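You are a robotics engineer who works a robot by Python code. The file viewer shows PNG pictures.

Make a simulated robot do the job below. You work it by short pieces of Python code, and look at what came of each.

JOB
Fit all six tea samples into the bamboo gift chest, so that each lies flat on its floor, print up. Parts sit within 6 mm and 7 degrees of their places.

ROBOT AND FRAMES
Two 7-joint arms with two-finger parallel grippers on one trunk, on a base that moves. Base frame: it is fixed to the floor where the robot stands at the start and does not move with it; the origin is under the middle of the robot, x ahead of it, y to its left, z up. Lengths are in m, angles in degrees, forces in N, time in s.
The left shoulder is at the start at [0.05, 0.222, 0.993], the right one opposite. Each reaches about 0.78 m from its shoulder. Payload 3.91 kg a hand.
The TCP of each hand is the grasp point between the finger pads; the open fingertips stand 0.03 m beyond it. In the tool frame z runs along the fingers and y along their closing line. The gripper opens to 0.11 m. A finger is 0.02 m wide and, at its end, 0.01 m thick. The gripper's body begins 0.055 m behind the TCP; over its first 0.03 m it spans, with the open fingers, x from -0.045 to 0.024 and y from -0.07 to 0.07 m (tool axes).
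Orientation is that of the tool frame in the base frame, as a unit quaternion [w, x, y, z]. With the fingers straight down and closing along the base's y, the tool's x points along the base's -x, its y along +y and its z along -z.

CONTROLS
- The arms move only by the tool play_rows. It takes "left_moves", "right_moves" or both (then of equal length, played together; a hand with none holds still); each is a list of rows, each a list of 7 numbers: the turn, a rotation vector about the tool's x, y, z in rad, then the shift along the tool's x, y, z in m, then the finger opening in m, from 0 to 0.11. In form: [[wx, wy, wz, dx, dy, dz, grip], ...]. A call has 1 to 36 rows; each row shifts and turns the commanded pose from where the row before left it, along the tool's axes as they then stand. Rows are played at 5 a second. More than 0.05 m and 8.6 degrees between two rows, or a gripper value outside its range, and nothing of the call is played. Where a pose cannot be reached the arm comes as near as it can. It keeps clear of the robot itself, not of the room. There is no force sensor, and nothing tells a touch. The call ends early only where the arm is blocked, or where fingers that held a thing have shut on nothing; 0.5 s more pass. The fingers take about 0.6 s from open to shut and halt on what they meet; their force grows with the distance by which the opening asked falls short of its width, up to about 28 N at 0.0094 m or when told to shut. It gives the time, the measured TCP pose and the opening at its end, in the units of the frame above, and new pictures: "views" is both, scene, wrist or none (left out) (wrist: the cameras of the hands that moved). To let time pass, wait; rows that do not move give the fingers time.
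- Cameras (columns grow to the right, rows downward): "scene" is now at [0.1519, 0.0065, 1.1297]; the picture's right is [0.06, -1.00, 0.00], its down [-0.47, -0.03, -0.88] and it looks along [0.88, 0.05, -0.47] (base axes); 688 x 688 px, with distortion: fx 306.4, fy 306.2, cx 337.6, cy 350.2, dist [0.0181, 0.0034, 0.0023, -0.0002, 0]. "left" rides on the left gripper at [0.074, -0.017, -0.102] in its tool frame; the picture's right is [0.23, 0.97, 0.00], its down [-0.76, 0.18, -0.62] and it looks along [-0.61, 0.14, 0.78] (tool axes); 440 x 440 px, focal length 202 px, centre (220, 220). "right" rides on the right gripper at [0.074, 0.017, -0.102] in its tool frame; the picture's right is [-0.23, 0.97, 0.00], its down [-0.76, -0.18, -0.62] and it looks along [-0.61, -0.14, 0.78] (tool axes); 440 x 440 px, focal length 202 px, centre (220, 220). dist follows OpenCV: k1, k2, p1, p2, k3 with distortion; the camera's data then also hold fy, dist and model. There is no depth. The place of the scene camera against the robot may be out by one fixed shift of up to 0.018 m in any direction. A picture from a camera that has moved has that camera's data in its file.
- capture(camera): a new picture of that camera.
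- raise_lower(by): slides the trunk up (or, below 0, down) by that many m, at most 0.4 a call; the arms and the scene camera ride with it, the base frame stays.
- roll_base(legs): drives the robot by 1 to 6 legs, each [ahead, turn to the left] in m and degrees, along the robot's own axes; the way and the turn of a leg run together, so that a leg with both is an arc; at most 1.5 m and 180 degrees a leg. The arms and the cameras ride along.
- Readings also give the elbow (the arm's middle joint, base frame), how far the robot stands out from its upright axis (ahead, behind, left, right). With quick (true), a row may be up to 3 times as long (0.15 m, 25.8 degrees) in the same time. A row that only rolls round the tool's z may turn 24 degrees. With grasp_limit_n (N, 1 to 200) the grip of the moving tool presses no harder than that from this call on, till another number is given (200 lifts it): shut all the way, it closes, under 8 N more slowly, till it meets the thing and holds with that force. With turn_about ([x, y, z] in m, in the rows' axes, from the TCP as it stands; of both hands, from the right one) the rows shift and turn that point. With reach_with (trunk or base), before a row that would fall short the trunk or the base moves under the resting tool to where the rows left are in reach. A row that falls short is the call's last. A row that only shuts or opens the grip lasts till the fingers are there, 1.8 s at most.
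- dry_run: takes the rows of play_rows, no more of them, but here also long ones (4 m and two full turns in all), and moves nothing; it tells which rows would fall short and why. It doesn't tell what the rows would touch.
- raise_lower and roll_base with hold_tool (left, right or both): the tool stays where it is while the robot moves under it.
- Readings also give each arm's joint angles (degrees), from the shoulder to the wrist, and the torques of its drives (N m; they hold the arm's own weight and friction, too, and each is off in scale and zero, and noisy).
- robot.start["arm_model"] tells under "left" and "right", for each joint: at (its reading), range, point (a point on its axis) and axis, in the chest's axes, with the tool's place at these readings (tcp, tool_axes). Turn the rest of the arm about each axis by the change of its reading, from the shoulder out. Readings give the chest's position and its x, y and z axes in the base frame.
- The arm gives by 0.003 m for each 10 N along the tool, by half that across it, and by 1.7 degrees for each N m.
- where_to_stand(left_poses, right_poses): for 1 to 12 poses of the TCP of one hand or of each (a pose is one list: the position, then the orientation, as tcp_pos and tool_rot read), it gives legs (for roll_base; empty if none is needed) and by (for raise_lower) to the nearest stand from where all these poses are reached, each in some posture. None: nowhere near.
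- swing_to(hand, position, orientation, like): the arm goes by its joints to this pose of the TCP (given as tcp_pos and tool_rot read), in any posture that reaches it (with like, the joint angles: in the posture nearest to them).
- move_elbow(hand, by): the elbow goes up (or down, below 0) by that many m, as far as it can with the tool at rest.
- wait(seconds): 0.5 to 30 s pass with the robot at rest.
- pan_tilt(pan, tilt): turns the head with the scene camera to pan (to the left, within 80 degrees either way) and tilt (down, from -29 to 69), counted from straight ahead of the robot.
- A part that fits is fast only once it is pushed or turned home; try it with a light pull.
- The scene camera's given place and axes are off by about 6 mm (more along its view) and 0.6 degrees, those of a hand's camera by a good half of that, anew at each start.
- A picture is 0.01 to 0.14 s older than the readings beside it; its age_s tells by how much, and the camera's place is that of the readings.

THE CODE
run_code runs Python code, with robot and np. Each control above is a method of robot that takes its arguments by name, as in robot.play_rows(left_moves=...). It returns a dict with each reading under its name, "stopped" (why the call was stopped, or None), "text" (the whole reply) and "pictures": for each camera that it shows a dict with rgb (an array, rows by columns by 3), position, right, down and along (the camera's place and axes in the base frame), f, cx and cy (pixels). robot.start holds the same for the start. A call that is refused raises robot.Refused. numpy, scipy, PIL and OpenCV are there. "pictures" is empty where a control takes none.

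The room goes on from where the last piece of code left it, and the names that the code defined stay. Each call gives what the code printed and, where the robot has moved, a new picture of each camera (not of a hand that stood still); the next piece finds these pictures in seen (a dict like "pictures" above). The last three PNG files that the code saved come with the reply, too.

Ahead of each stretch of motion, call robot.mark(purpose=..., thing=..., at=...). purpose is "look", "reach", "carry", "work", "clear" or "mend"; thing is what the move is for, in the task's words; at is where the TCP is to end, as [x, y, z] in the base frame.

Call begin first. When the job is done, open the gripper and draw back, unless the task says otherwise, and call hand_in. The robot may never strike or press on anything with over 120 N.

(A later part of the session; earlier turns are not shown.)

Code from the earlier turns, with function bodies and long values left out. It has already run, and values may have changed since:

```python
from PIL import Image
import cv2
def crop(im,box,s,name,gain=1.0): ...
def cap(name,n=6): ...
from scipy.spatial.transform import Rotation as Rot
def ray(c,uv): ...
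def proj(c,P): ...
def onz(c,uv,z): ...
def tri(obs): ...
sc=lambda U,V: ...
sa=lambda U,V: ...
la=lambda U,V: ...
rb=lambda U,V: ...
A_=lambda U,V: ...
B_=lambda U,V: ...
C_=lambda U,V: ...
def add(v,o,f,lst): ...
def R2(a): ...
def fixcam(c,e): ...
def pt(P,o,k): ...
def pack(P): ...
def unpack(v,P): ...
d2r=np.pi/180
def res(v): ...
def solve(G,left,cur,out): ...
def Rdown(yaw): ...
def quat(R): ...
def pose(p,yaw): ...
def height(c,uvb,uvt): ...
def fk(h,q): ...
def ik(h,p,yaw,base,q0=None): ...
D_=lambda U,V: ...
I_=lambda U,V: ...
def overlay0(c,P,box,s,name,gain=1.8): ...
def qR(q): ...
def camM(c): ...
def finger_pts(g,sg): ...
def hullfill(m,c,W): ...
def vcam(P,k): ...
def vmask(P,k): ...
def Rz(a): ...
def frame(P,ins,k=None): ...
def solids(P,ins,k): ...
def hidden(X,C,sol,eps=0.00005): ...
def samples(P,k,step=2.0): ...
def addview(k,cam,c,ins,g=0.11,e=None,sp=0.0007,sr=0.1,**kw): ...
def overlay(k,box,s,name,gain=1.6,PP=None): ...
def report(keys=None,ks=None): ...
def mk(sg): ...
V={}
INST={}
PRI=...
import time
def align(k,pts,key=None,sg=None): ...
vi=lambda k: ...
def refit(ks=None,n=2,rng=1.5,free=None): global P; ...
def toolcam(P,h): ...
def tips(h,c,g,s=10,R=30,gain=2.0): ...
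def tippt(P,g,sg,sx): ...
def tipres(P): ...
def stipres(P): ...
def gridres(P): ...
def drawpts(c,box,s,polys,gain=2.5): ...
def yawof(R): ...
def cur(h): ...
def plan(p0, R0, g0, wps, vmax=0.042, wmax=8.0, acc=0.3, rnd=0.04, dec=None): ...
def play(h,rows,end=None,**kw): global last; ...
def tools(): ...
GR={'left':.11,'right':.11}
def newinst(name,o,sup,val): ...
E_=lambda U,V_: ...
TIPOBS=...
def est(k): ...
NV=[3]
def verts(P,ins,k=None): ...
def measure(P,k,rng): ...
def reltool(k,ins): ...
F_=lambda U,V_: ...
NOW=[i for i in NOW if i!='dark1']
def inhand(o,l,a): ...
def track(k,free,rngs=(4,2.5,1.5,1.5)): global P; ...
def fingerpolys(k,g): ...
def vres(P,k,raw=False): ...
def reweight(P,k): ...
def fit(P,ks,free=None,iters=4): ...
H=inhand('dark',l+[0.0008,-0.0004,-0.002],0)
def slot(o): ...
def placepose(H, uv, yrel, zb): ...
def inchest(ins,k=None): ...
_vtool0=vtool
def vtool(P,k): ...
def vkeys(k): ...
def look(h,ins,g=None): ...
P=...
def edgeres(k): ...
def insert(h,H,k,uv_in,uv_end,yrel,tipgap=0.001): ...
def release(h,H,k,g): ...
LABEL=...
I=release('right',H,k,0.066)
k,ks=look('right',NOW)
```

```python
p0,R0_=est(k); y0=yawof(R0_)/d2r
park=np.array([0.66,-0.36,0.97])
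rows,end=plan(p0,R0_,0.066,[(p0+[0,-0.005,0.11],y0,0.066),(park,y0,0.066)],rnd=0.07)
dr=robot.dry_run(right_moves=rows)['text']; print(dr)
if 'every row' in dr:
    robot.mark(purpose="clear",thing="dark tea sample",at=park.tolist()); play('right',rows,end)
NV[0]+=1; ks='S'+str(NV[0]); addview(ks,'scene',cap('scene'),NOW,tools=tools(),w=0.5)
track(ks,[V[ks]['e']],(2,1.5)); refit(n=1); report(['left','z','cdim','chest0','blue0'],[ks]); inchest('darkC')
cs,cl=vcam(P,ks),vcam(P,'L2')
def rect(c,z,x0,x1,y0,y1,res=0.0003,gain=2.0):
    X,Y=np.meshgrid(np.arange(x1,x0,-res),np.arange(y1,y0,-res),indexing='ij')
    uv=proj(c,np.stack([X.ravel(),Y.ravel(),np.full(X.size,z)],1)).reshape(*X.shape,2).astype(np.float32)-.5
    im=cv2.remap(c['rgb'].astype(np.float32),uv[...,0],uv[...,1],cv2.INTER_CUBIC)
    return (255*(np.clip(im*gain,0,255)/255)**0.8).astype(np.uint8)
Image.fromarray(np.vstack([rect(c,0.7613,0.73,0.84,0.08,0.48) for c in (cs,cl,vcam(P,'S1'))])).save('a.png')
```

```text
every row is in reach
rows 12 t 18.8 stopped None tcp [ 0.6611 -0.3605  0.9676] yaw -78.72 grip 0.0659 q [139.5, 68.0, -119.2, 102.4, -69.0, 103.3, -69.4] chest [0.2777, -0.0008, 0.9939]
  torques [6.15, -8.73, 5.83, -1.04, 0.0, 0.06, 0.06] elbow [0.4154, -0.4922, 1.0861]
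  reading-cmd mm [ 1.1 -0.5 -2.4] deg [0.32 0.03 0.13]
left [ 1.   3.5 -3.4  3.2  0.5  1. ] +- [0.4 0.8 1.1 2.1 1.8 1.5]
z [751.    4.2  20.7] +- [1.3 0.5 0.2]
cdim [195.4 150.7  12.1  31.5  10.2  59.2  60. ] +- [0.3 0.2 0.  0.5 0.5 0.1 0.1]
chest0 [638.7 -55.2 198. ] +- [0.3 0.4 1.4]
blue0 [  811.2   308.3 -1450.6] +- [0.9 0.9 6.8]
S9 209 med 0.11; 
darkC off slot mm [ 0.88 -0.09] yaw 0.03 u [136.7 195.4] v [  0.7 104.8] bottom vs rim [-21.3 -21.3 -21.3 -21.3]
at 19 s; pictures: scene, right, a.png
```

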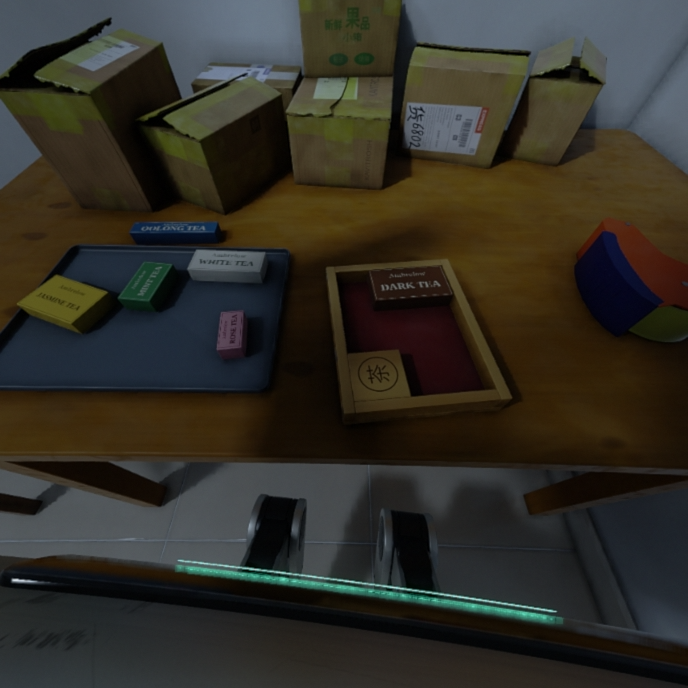

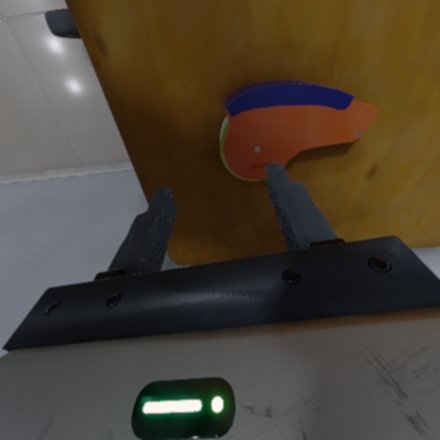

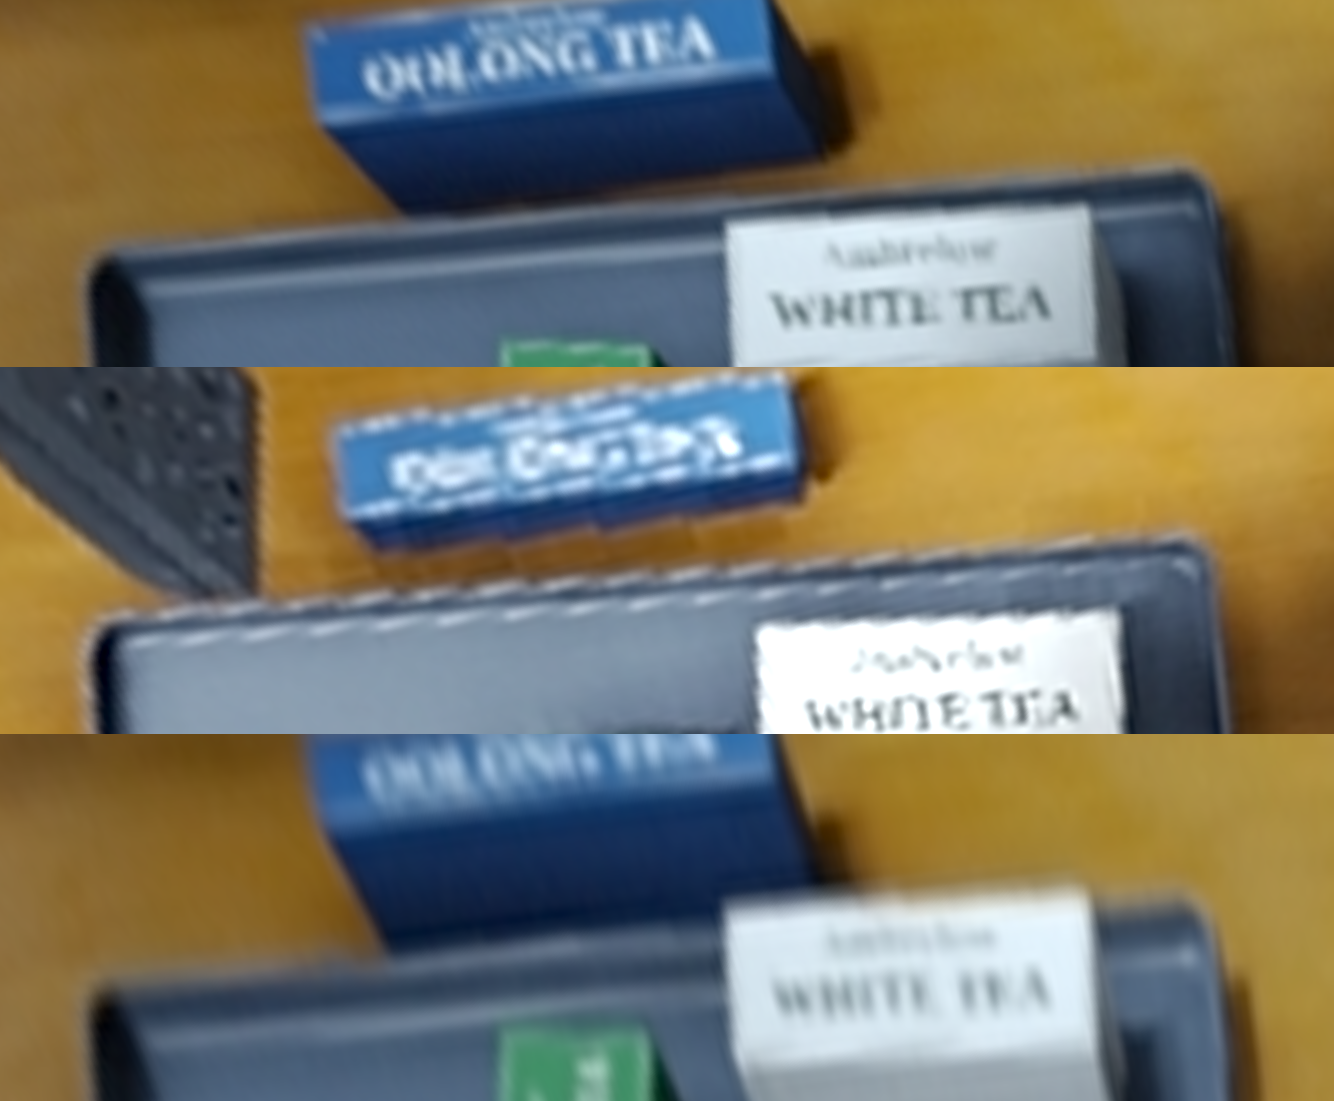

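```python
p0,R0_=est('L2'); print(p0,cur('left')[0],(R0_*Rdown(0).inv()).as_rotvec()/d2r,(cur('left')[1]*Rdown(0).inv()).as_rotvec()/d2r)
top=P['z'][0]+P['z'][2]; d=P['blue0']; yd=d[2]/d2r
tgt=np.r_[d[:2],top+0.03+0.025]
rows,end=plan(p0,R0_,.11,[(tgt+[-0.012,0,0.09],yd+3,0.045),(tgt,yd,0.041)],dec=0.25)
dr=robot.dry_run(left_moves=rows)['text']; print(dr)
if 'every row' in dr:
    robot.mark(purpose="reach",thing=LABEL['blue'],at=[float(d[0]),float(d[1]),float(top+0.0215)]); play('left',rows,end)
    k,ks=look('left',NOW)
    overlay(k,(0,0,440,300),3.2,'a.png')
    track(k,[V[k]['e']]); track(ks,[V[ks]['e']],(2,1.5)); report([V[k]['e']],[k,ks]); reltool(k,'blue0')
    overlay(k,(0,0,440,300),3.2,'b.png')
    Image.fromarray(tips('left',V[k]['c'],0.041)).save('c.png')
```

```text
[0.636  0.1846 1.0978] [0.6366 0.1839 1.0952] [ 0.0514  0.1414 -0.3512] [ 0.      0.     -0.2292]
every row is in reach
rows 15 t 22.4 stopped None tcp [0.8132 0.3076 0.8265] yaw -83.03 grip 0.041 q [103.3, 45.9, -107.5, 74.2, 101.0, -84.9, -56.3] chest [0.2765, -0.0007, 0.9929]
  torques [13.59, -2.17, 5.11, -0.53, -0.21, -0.04, 0.27] elbow [0.5454, 0.4198, 1.0359]
  reading-cmd mm [ 2.  -0.7 -0.2] deg [-0.07 -0.25  0.09]
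e_L10 [ 1.6  0.3 -1.7  0.7  0.1 -0.2] +- [0.3 0.3 0.2 1.4 1.4 1.1]
L10 98 med 0.16; S10 199 med 0.12; 
blue0 in tool mm [-0.6 -2.5 65.8] yaw -0.02 grip depth -26.1
left -1 origin 162 158 [[189.2, 189.4], [194.1, 168.4], [190.3, 192.0], [185.1, 215.2], [180.2, 165.4]]
left 1 origin 214 169 [[253.9, 202.3], [248.6, 180.1], [240.9, 202.0], [244.4, 225.9], [261.3, 182.8]]
at 22 s; pictures: scene, left, a.png, b.png, c.png
```

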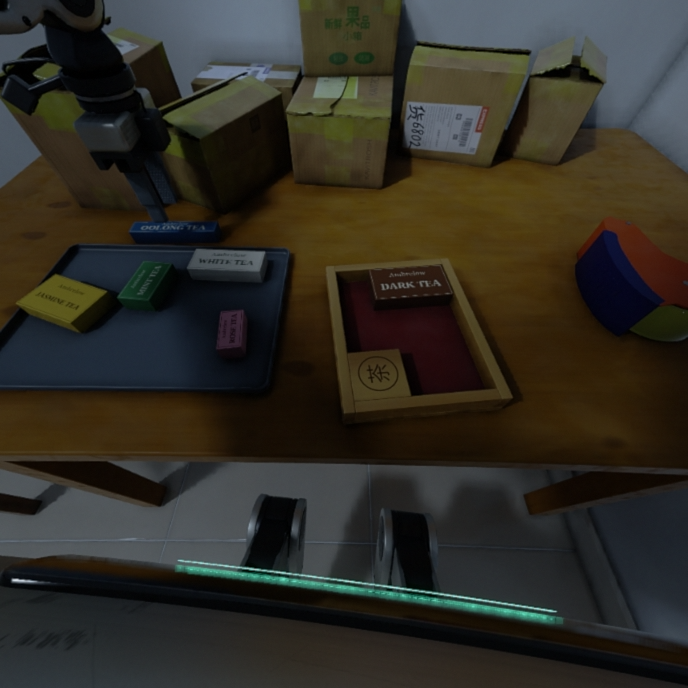

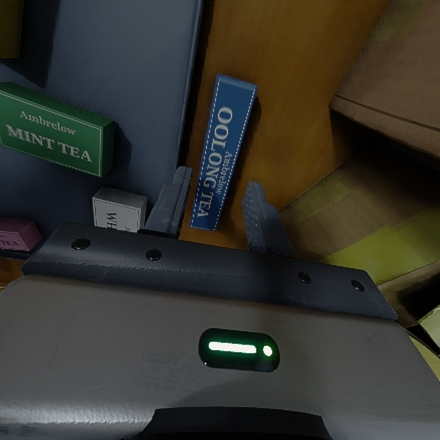

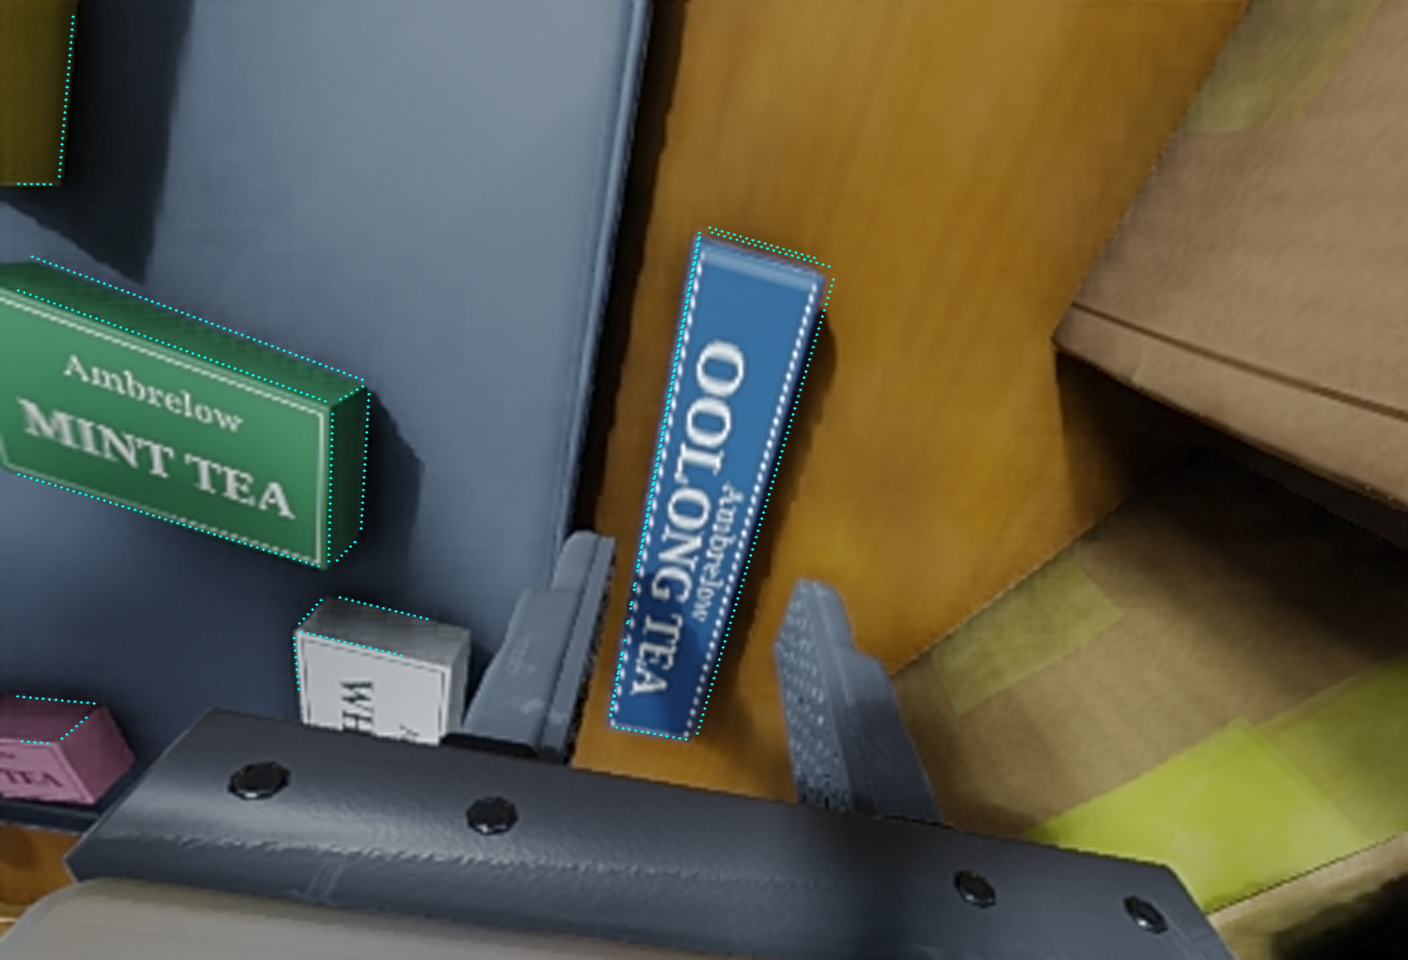

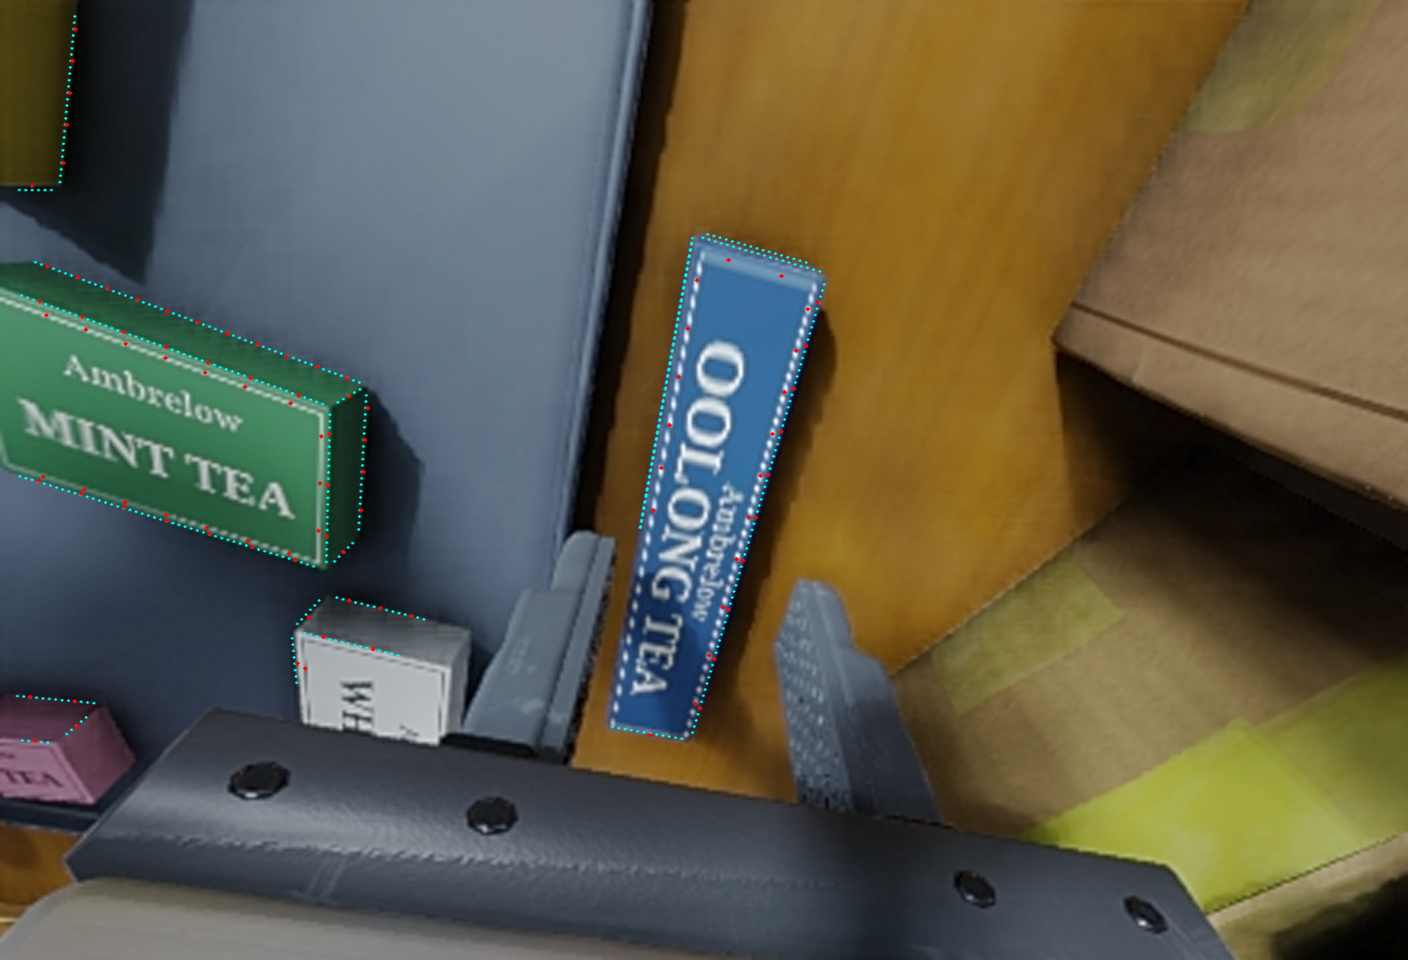

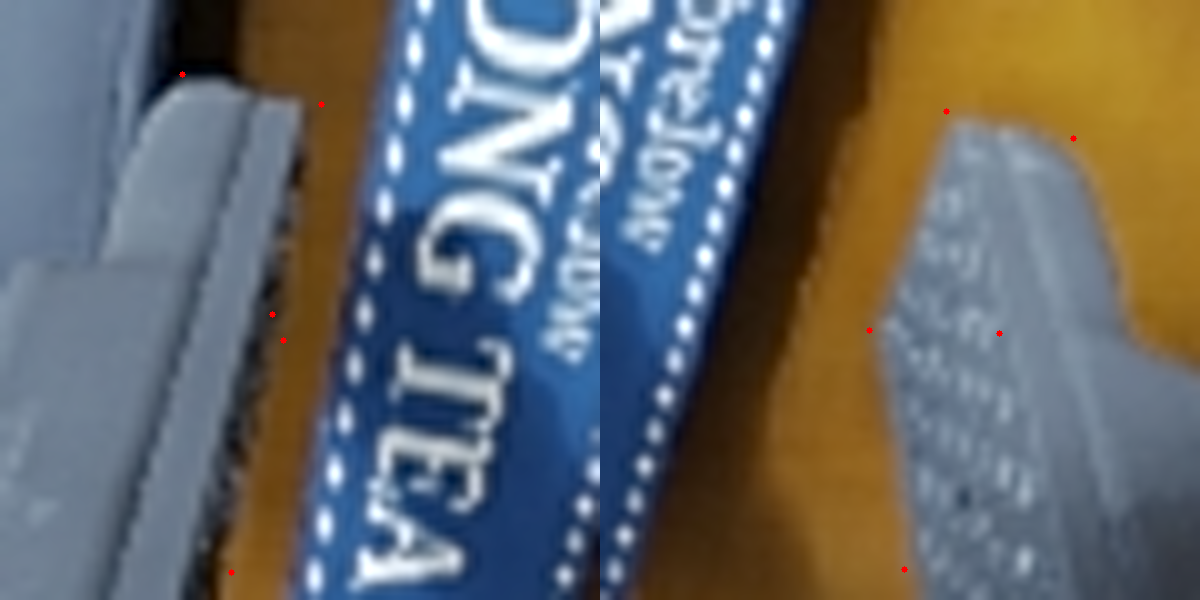

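```python
TIPOBS+=[('left',.041,-1,1,(192.4,168.2)),('left',.041,1,1,(249.5,180.8)),('left',.041,1,-1,(241.6,202.0))]
PRI['i_blue']=(np.array([0.0025,0.0018]),np.array([0.001,0.0005])); P['i_blue'][0]=0.0025
t0=time.time(); refit(n=2); print(time.time()-t0)
report(['left','z','tip','grid','cdim','chest0','blue0','d_blue','i_blue','i_green','e_L10','e_L2'],[k,ks]); reltool(k,'blue0'); edgeres(k); print(tipres(P)*.4)
overlay(k,(170,60,290,240),7,'b.png')
p,R=vtool(P,k)
for n,X in (('box2 corner',[0.883,0.252,0.87]),('box1 corner',[0.878,0.380,0.92])): print(n,R.T@(np.array(X)-p))
print(onz(vcam(P,k),(1053/3.2,340/3.2),P['z'][0]))
```

```text
9.123249053955078
left [ 1.3  3.8 -3.3  4.3 -0.5  0.6] +- [0.3 0.8 1.1 1.8 1.7 1.4]
z [751.1   3.8  20.8] +- [1.3 0.3 0.2]
tip [29.4  9.7 -0.   1.8] +- [1.2 0.1 0.4 0.3]
grid [15.1  1.7] +- [0.1 0.3]
cdim [195.4 150.8  12.1  31.1   9.7  59.2  60. ] +- [0.3 0.2 0.  0.4 0.4 0.1 0.1]
chest0 [638.6 -55.4 198. ] +- [0.3 0.4 1.2]
blue0 [  810.2   307.3 -1450.4] +- [0.5 0.7 2.6]
d_blue [133.9  28.4] +- [0.4 0.2]
i_blue [2.5 1.9] +- [0.5 0.1]
i_green [1.8 2.1] +- [0.2 0.1]
e_L10 [ 0.2  0.  -0.6  0.4 -0.  -0.1] +- [0.5 0.5 0.5 1.5 1.6 1.5]
e_L2 [ 0.8 -0.5  0.2  1.3  0.4  0.7] +- [0.5 0.6 0.5 1.4 1.4 1.3]
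L10 98 med 0.16; S10 198 med 0.12; 
blue0 in tool mm [-0.6 -2.3 64.6] yaw 0.01 grip depth -24.8
L10 yellow0 {(2, 3): (5, 0.11), (2, 6): (1, 0.91)}
L10 green0 {(1, 2): (4, 0.4), (1, 5): (1, 0.27), (2, 3): (11, -0.0), (2, 6): (1, 0.03), (4, 5): (7, -0.44), (5, 6): (3, -0.08), (6, 7): (7, 0.2), (8, 9): (7, 0.31), (9, 10): (3, -0.0), (10, 11): (7, -0.16)}
L10 white0 {(0, 4): (1, -0.35), (3, 0): (3, 0.01), (4, 5): (1, -0.01), (7, 4): (2, 0.19), (8, 9): (1, -0.09)}
L10 blue0 {(5, 6): (1, 0.08), (6, 7): (10, -0.13), (8, 9): (6, -0.47), (10, 11): (10, 0.03), (11, 8): (2, -0.0)}
L10 pink0 {(2, 3): (2, 0.17), (2, 6): (1, 0.07), (6, 7): (1, 0.34)}
[-0.2918  0.0598 -0.1012 -0.3709 -0.0073 -0.067  -0.3818 -0.3498 -0.8144 -0.3271 -0.2806  0.2207 -0.1464 -0.4809 -0.3781 -0.4514  0.5031 -0.1256  0.7215
  0.1331  0.1923  0.5568  0.1219  0.3692  0.1169  0.4966  0.0549  0.1509  0.3539  0.2273]
box2 corner [-0.0643  0.0637 -0.0436]
box1 corner [ 0.0633  0.0743 -0.0937]
[0.879  0.3818 0.7511]
at 22 s; pictures: b.png
```

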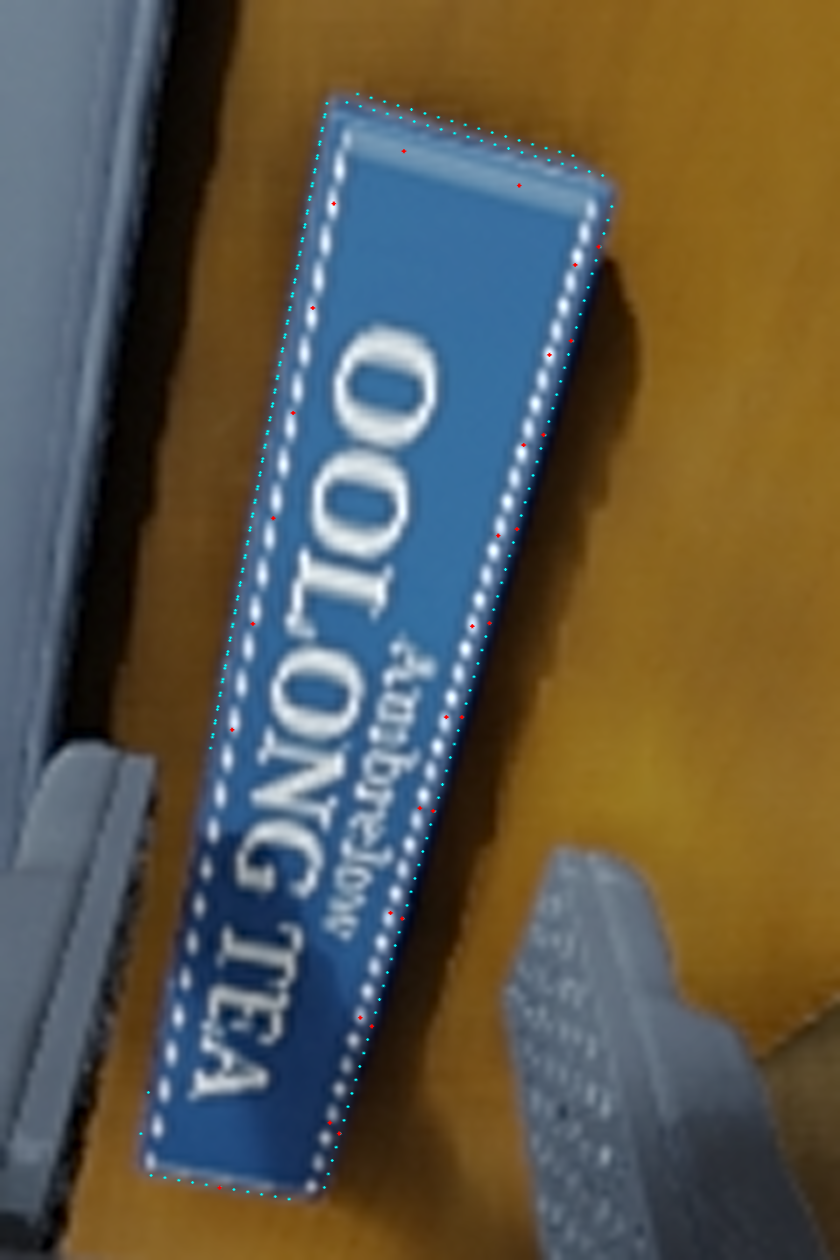

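```python
def grasp(h,k,I,yoff=0,depth=0.008):
    global NOW
    o=INST[I][0]; p0,R0_=est(k); q,Q=frame(P,I); yw=P[I][2]/d2r-yoff
    lz=P['tip'][0]-depth+P['z'][2]/2; tgt=q+[0,0,lz]; g=GR[h]
    rows,end=plan(p0,R0_,g,[(np.r_[tgt[:2],(p0[2]+tgt[2])/2],yw,g),(tgt,yw,g)],vmax=0.014,acc=0.6,dec=0.4,rnd=0.005)
    play(h,rows+[[0,0,0,0,0,0,g],[0,0,0,0,0,0,0.0]],end,grasp_limit_n=15)
    H=inhand(o,[0,0,lz],yoff*d2r); NOW=[i for i in NOW if i!=I]
    return H
H=grasp('left',k,'blue0')
k,ks=look('left',NOW+[H],g=0.0275)
track(k,[V[k]['e'],H]); track(ks,[V[ks]['e']],(2,1.5)); report([V[k]['e'],H],[k,ks]); reltool(k,H); edgeres(k)
overlay(k,(0,40,330,290),4.2,'b.png')
```

```text
rows 6 t 24.5 stopped None tcp [0.8097 0.3051 0.7919] yaw -83.03 grip 0.0277 q [99.5, 46.3, -107.6, 75.3, 99.3, -81.5, -55.4] chest [0.2764, -0.0007, 0.9929]
  torques [13.94, -1.27, 4.95, -0.39, -0.33, 0.02, 0.29] elbow [0.5462, 0.4203, 1.0222]
  reading-cmd mm [-0.5 -2.2 -1.5] deg [-0.17  0.15  0.07]
e_L11 [ 0.1 -0.4  0.5  0.   0.2  0.7] +- [0.3 0.3 0.4 1.6 1.6 1.5]
blueH [ 0.1  0.2 32.3 -1.8 -2.   0.5] +- [ 0.2  0.2  0.9  3.2 11.7 13.4]
L11 73 med 0.14; S11 196 med 0.14; 
blueH in tool mm [ 0.1  0.2 32.3] yaw -0.1 grip depth 7.5
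L11 green0 {(1, 2): (5, 0.54), (1, 5): (1, 0.45), (2, 3): (10, 0.07), (2, 6): (1, 0.14), (4, 5): (5, -0.73), (5, 6): (3, -0.1), (6, 7): (5, 0.3), (8, 9): (5, 0.17), (9, 10): (3, 0.0), (10, 11): (5, -0.2)}
L11 white0 {(0, 4): (1, -0.52), (3, 0): (4, 0.24)}
L11 pink0 {(2, 3): (1, 0.65), (2, 6): (1, 0.06)}
L11 blueH {(6, 7): (7, -0.08), (8, 9): (6, -0.02), (10, 11): (7, 0.03), (11, 8): (3, -0.01)}
at 25 s; pictures: scene, left, b.png
```

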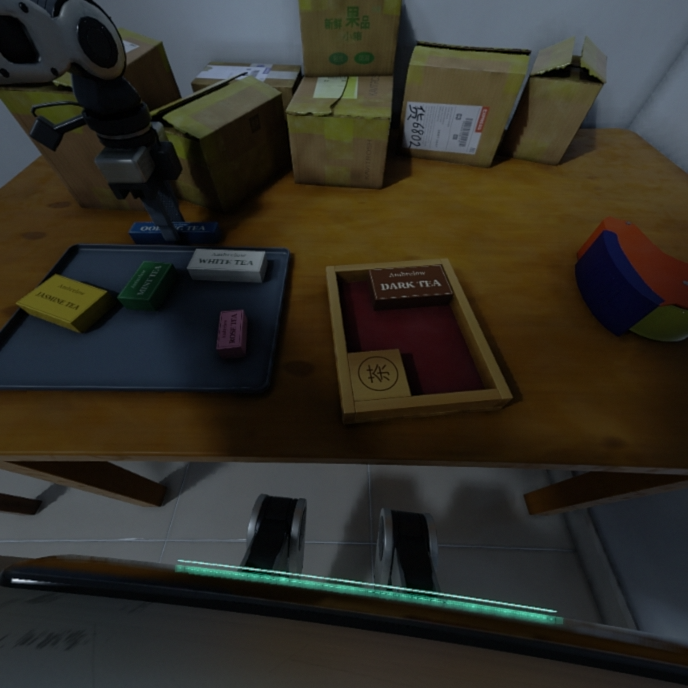

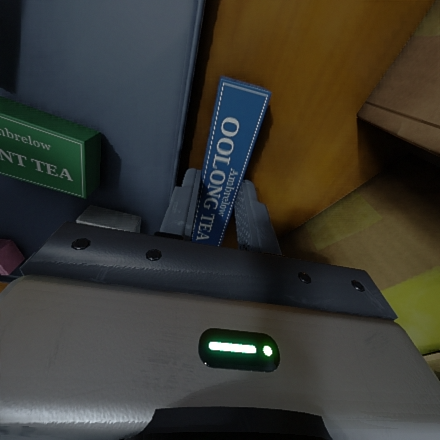

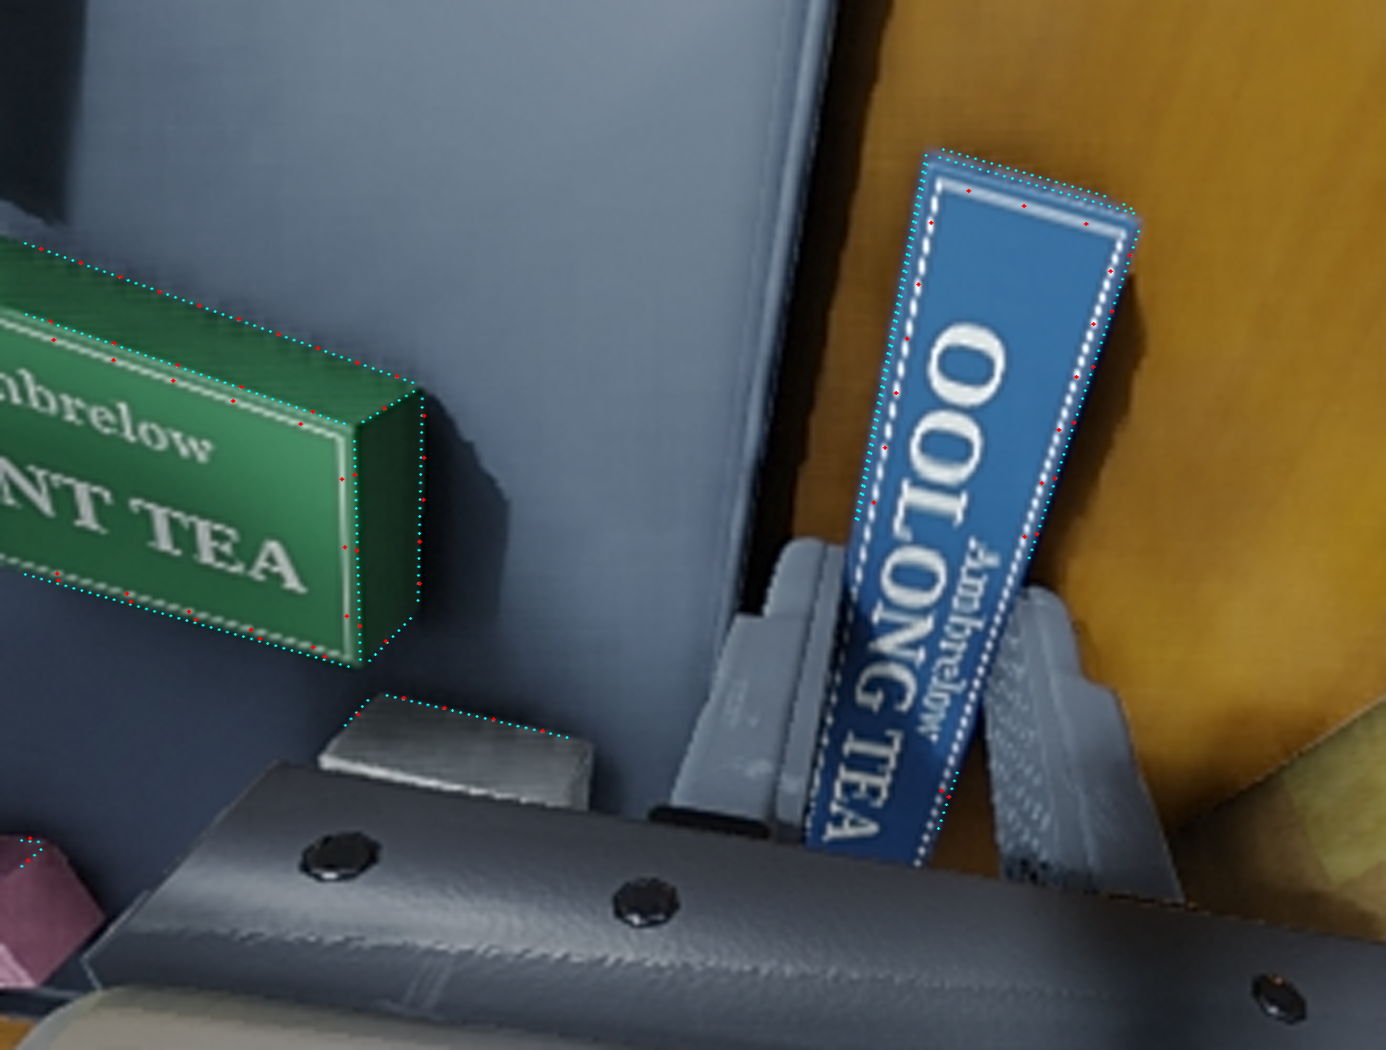

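```python
def carry(h,k,H,uv,yrel,back=(0,0),g=None,zb=0.006):
    p0,R0_=est(k); tgt,yw=placepose(H,uv,yrel,zb); zt=tgt[2]+0.028; y0=yawof(R0_)/d2r
    rows,end=plan(p0,R0_,0,[(np.r_[p0[:2]+back,zt],y0,0),(np.r_[tgt[:2],zt],yw,0),(tgt,yw,0)],vmax=0.038,rnd=0.026,acc=0.25,dec=0.2)
    dr=robot.dry_run(**{h+'_moves':rows})['text']; print(dr); assert 'every row' in dr
    robot.mark(purpose="carry",thing=LABEL[INST[H][0]],at=(tgt-[0,0,0.017]).tolist()); play(h,rows,end)
def see(h,H,g,free=(),box=(0,0,440,300),s=3.2):
    k,ks=look(h,NOW+([H] if H else []),g=g)
    track(k,[V[k]['e'],*free]); track(ks,[V[ks]['e']],(2,1.5)); report([V[k]['e'],*free],[k,ks]); edgeres(k)
    overlay(k,box,s,'b.png'); crop(V[ks]['c']['rgb'],(310,230,530,430),5.5,'c.png',2.3)
    return k,ks
carry('left',k,H,slot('blue')+[0.0005,0.001],0,back=(-0.008,0))
k,ks=see('left',H,0.0275); inchest(H,k); inchest('darkC')
```

```text
every row is in reach
rows 18 t 28.6 stopped None tcp [ 0.6213 -0.1196  0.8318] yaw 11.14 grip 0.0277 q [111.9, -8.2, -105.6, 87.7, 113.2, -73.5, 101.1] chest [0.277, -0.0009, 0.9924]
  torques [11.29, 1.49, 4.87, -2.12, -0.25, 0.02, 0.19] elbow [0.6012, 0.1588, 1.0956]
  reading-cmd mm [-0.1 -0.4  0.9] deg [ 0.24 -0.09 -0.31]
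e_L12 [ 0.5 -0.6  0.1  0.8  0.4  0. ] +- [0.2 0.3 0.2 1.4 1.1 1. ]
L12 116 med 0.14; S12 156 med 0.16; 
L12 chest0 {(0, 1): (12, 0.02), (2, 3): (16, -0.29), (3, 0): (24, 0.0), (6, 7): (7, 0.08), (7, 8): (5, -0.31), (8, 9): (8, 0.81), (9, 4): (8, -0.0), (12, 13): (1, 0.36)}
L12 pink0 {(0, 1): (4, 0.02), (0, 4): (1, -0.52), (1, 5): (1, -0.57), (3, 0): (1, -0.09), (4, 5): (2, -0.34), (5, 6): (1, 0.06), (6, 7): (1, 0.14)}
L12 darkC {(4, 5): (1, -0.9)}
L12 blueH {(6, 7): (7, 0.46), (8, 9): (6, -0.04), (10, 11): (7, 0.06), (11, 8): (3, 0.02)}
blueH off slot mm [-0.09  1.55] yaw -0.18 u [  0.6 134.6] v [ 2.5 31.4] bottom vs rim [6.8 7.1 7.1 6.8]
darkC off slot mm [0.75 0.11] yaw 0.07 u [136.7 195.2] v [  1. 105.] bottom vs rim [-21.4 -21.4 -21.4 -21.4]
at 29 s; pictures: scene, left, b.png, c.png
```

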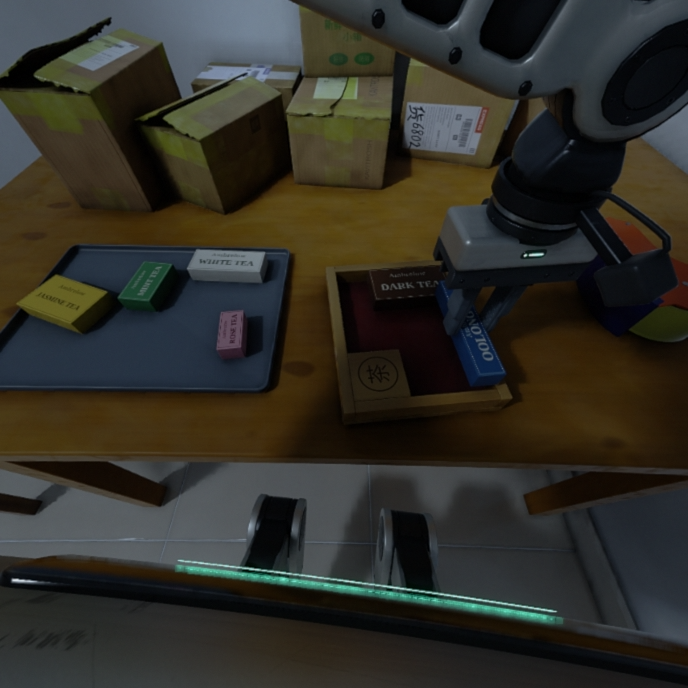

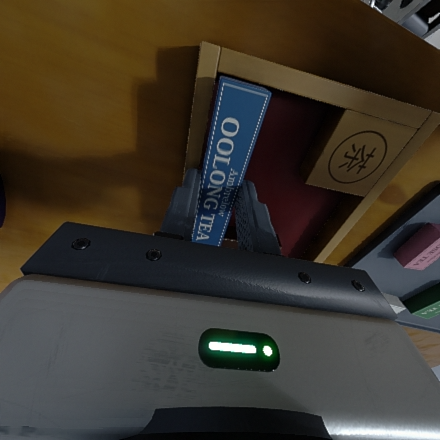

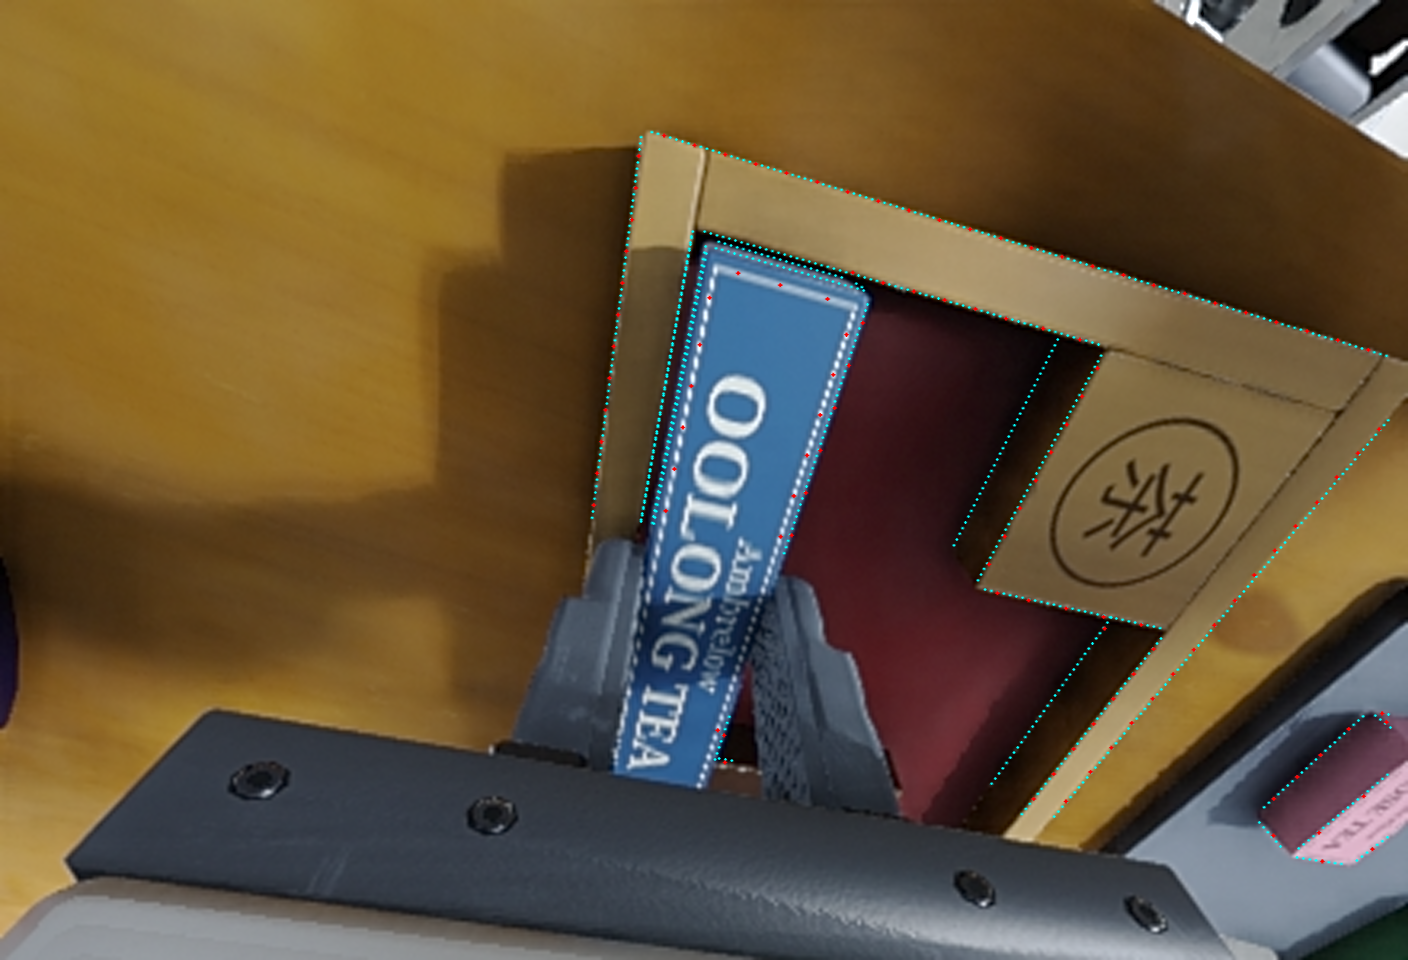

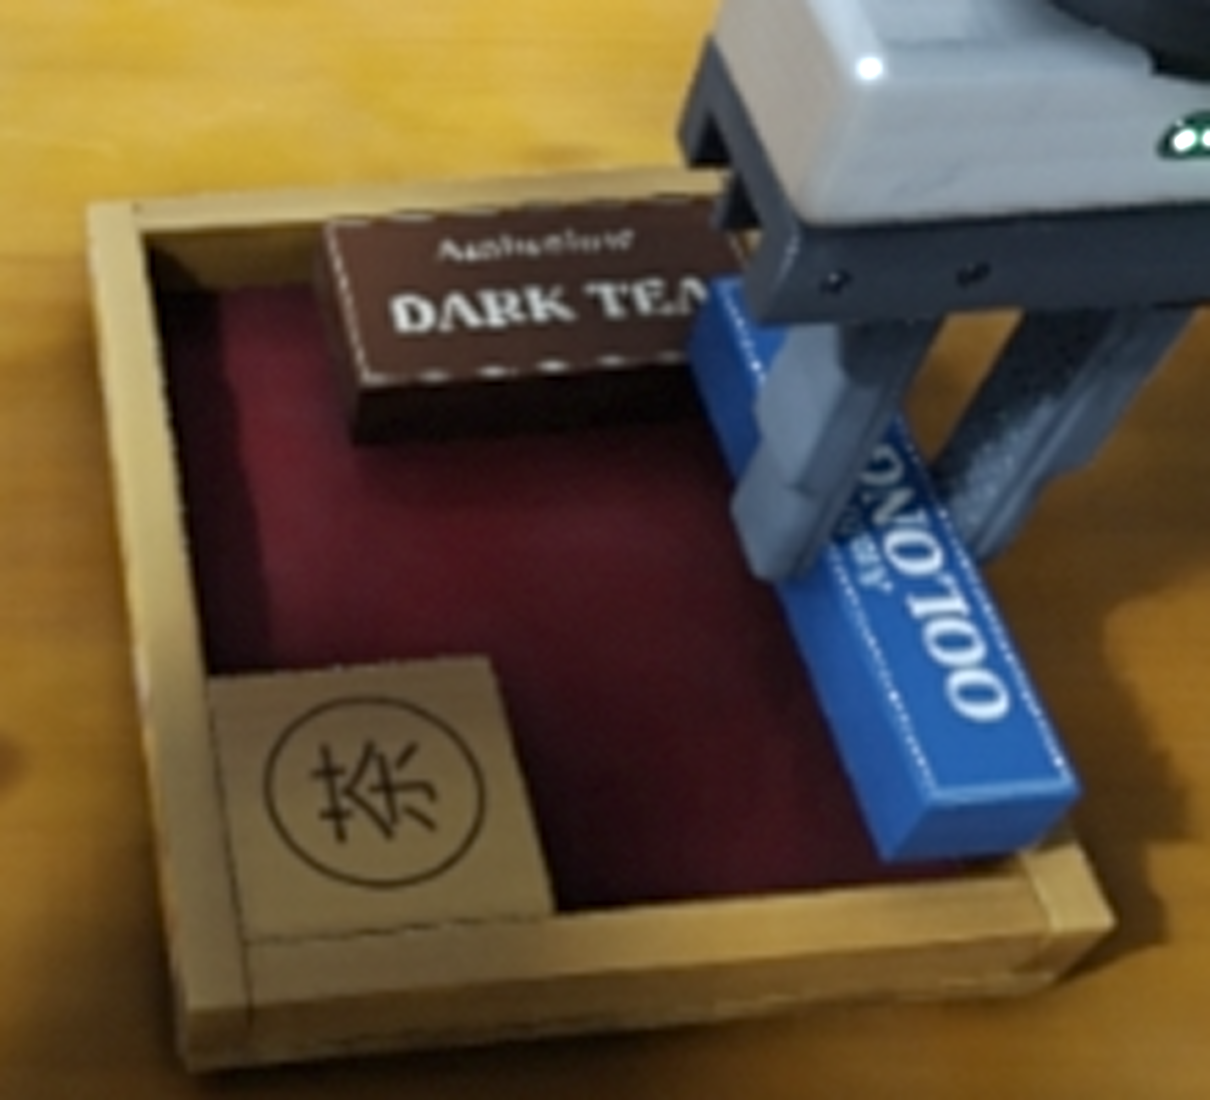

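```python
def gfit(recent,n=2):
    global P
    for i in range(n):
        for a in recent: measure(P,a,1.5)
        P=fit(P,list(V),iters=3)
gfit(['L10','L11','L12','S11','S12'])
report(['left','z','tip','grid','cdim','chest0','d_blue','i_blue',H],[k,ks]); inchest(H,k); inchest('darkC'); reltool(k,H); edgeres(ks)
overlay(k,(195,55,295,125),13,'b.png'); overlay(ks,(420,270,520,410),8,'c.png',2.3)
```

```text
left [ 1.2  3.6 -3.1  4.3  0.   0.6] +- [0.3 0.8 1.  1.5 1.4 1.2]
z [751.1   3.9  20.9] +- [1.2 0.3 0.2]
tip [29.5  9.7  0.   1.8] +- [1.1 0.1 0.3 0.3]
grid [15.1  1.8] +- [0.1 0.2]
cdim [195.4 150.8  12.1  31.1   9.7  59.4  59.9] +- [0.3 0.2 0.  0.3 0.4 0.1 0.1]
chest0 [638.8 -55.4 198.2] +- [0.3 0.3 1.1]
d_blue [133.8  28.3] +- [0.4 0.2]
i_blue [2.5 2. ] +- [0.4 0.1]
blueH [ 0.2 -0.  30.8 -1.3 -0.8  2.5] +- [ 0.5  0.2  1.3  2.9 11.2 11.3]
L12 117 med 0.14; S12 156 med 0.13; 
blueH off slot mm [-0.23  1.31] yaw -0.16 u [  0.5 134.4] v [ 2.4 31. ] bottom vs rim [8.5 8.6 8.6 8.5]
darkC off slot mm [0.8  0.21] yaw 0.04 u [136.9 195.2] v [  1.2 105. ] bottom vs rim [-21.3 -21.3 -21.3 -21.3]
blueH in tool mm [ 0.2 -0.  30.8] yaw -0.07 grip depth 9.2
S12 chest0 {(0, 1): (2, -0.03), (1, 2): (8, -0.1), (2, 3): (14, 1.17), (3, 0): (16, -0.05), (5, 6): (3, -0.12), (6, 7): (7, -0.21), (7, 8): (4, -0.12), (8, 9): (4, 0.12), (9, 4): (8, 0.17), (11, 12): (2, 0.21)}
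S12 yellow0 {(0, 1): (4, -0.08), (0, 4): (1, 0.05), (1, 2): (2, 0.0), (1, 5): (1, 0.26), (4, 5): (2, 0.26), (5, 6): (3, -0.02), (6, 7): (3, -0.03), (7, 4): (3, -0.04)}
S12 green0 {(0, 4): (1, 0.03), (1, 5): (1, -0.15), (3, 0): (2, 0.22), (3, 7): (1, 0.52), (4, 5): (2, -0.1), (5, 6): (1, 0.38), (6, 7): (3, 0.23), (7, 4): (2, -0.03)}
S12 white0 {(0, 1): (6, -0.05), (0, 4): (1, 0.19), (1, 2): (1, -0.09), (1, 5): (1, -0.16), (4, 5): (5, 0.31), (5, 6): (1, -0.03), (6, 7): (4, -0.02), (7, 4): (1, -0.12)}
S12 pink0 {(0, 1): (3, 0.02), (0, 4): (1, -0.73), (1, 5): (1, -0.12), (3, 0): (2, -0.47), (3, 7): (1, 0.04), (4, 5): (1, -0.01), (5, 6): (1, 0.07), (6, 7): (2, 0.04), (7, 4): (1, 0.21)}
S12 darkC {(0, 1): (1, -0.2), (4, 5): (3, -0.4), (7, 4): (1, 0.07), (11, 8): (1, -0.03)}
S12 blueH {(0, 4): (1, -0.39), (2, 3): (4, -0.0), (3, 0): (2, -0.21), (3, 7): (1, 0.44), (4, 5): (2, 0.04), (6, 7): (1, 0.68), (7, 4): (1, -0.1), (8, 9): (2, 0.35), (10, 11): (2, -0.31), (11, 8): (1, -0.06)}
at 29 s; pictures: b.png, c.png
```

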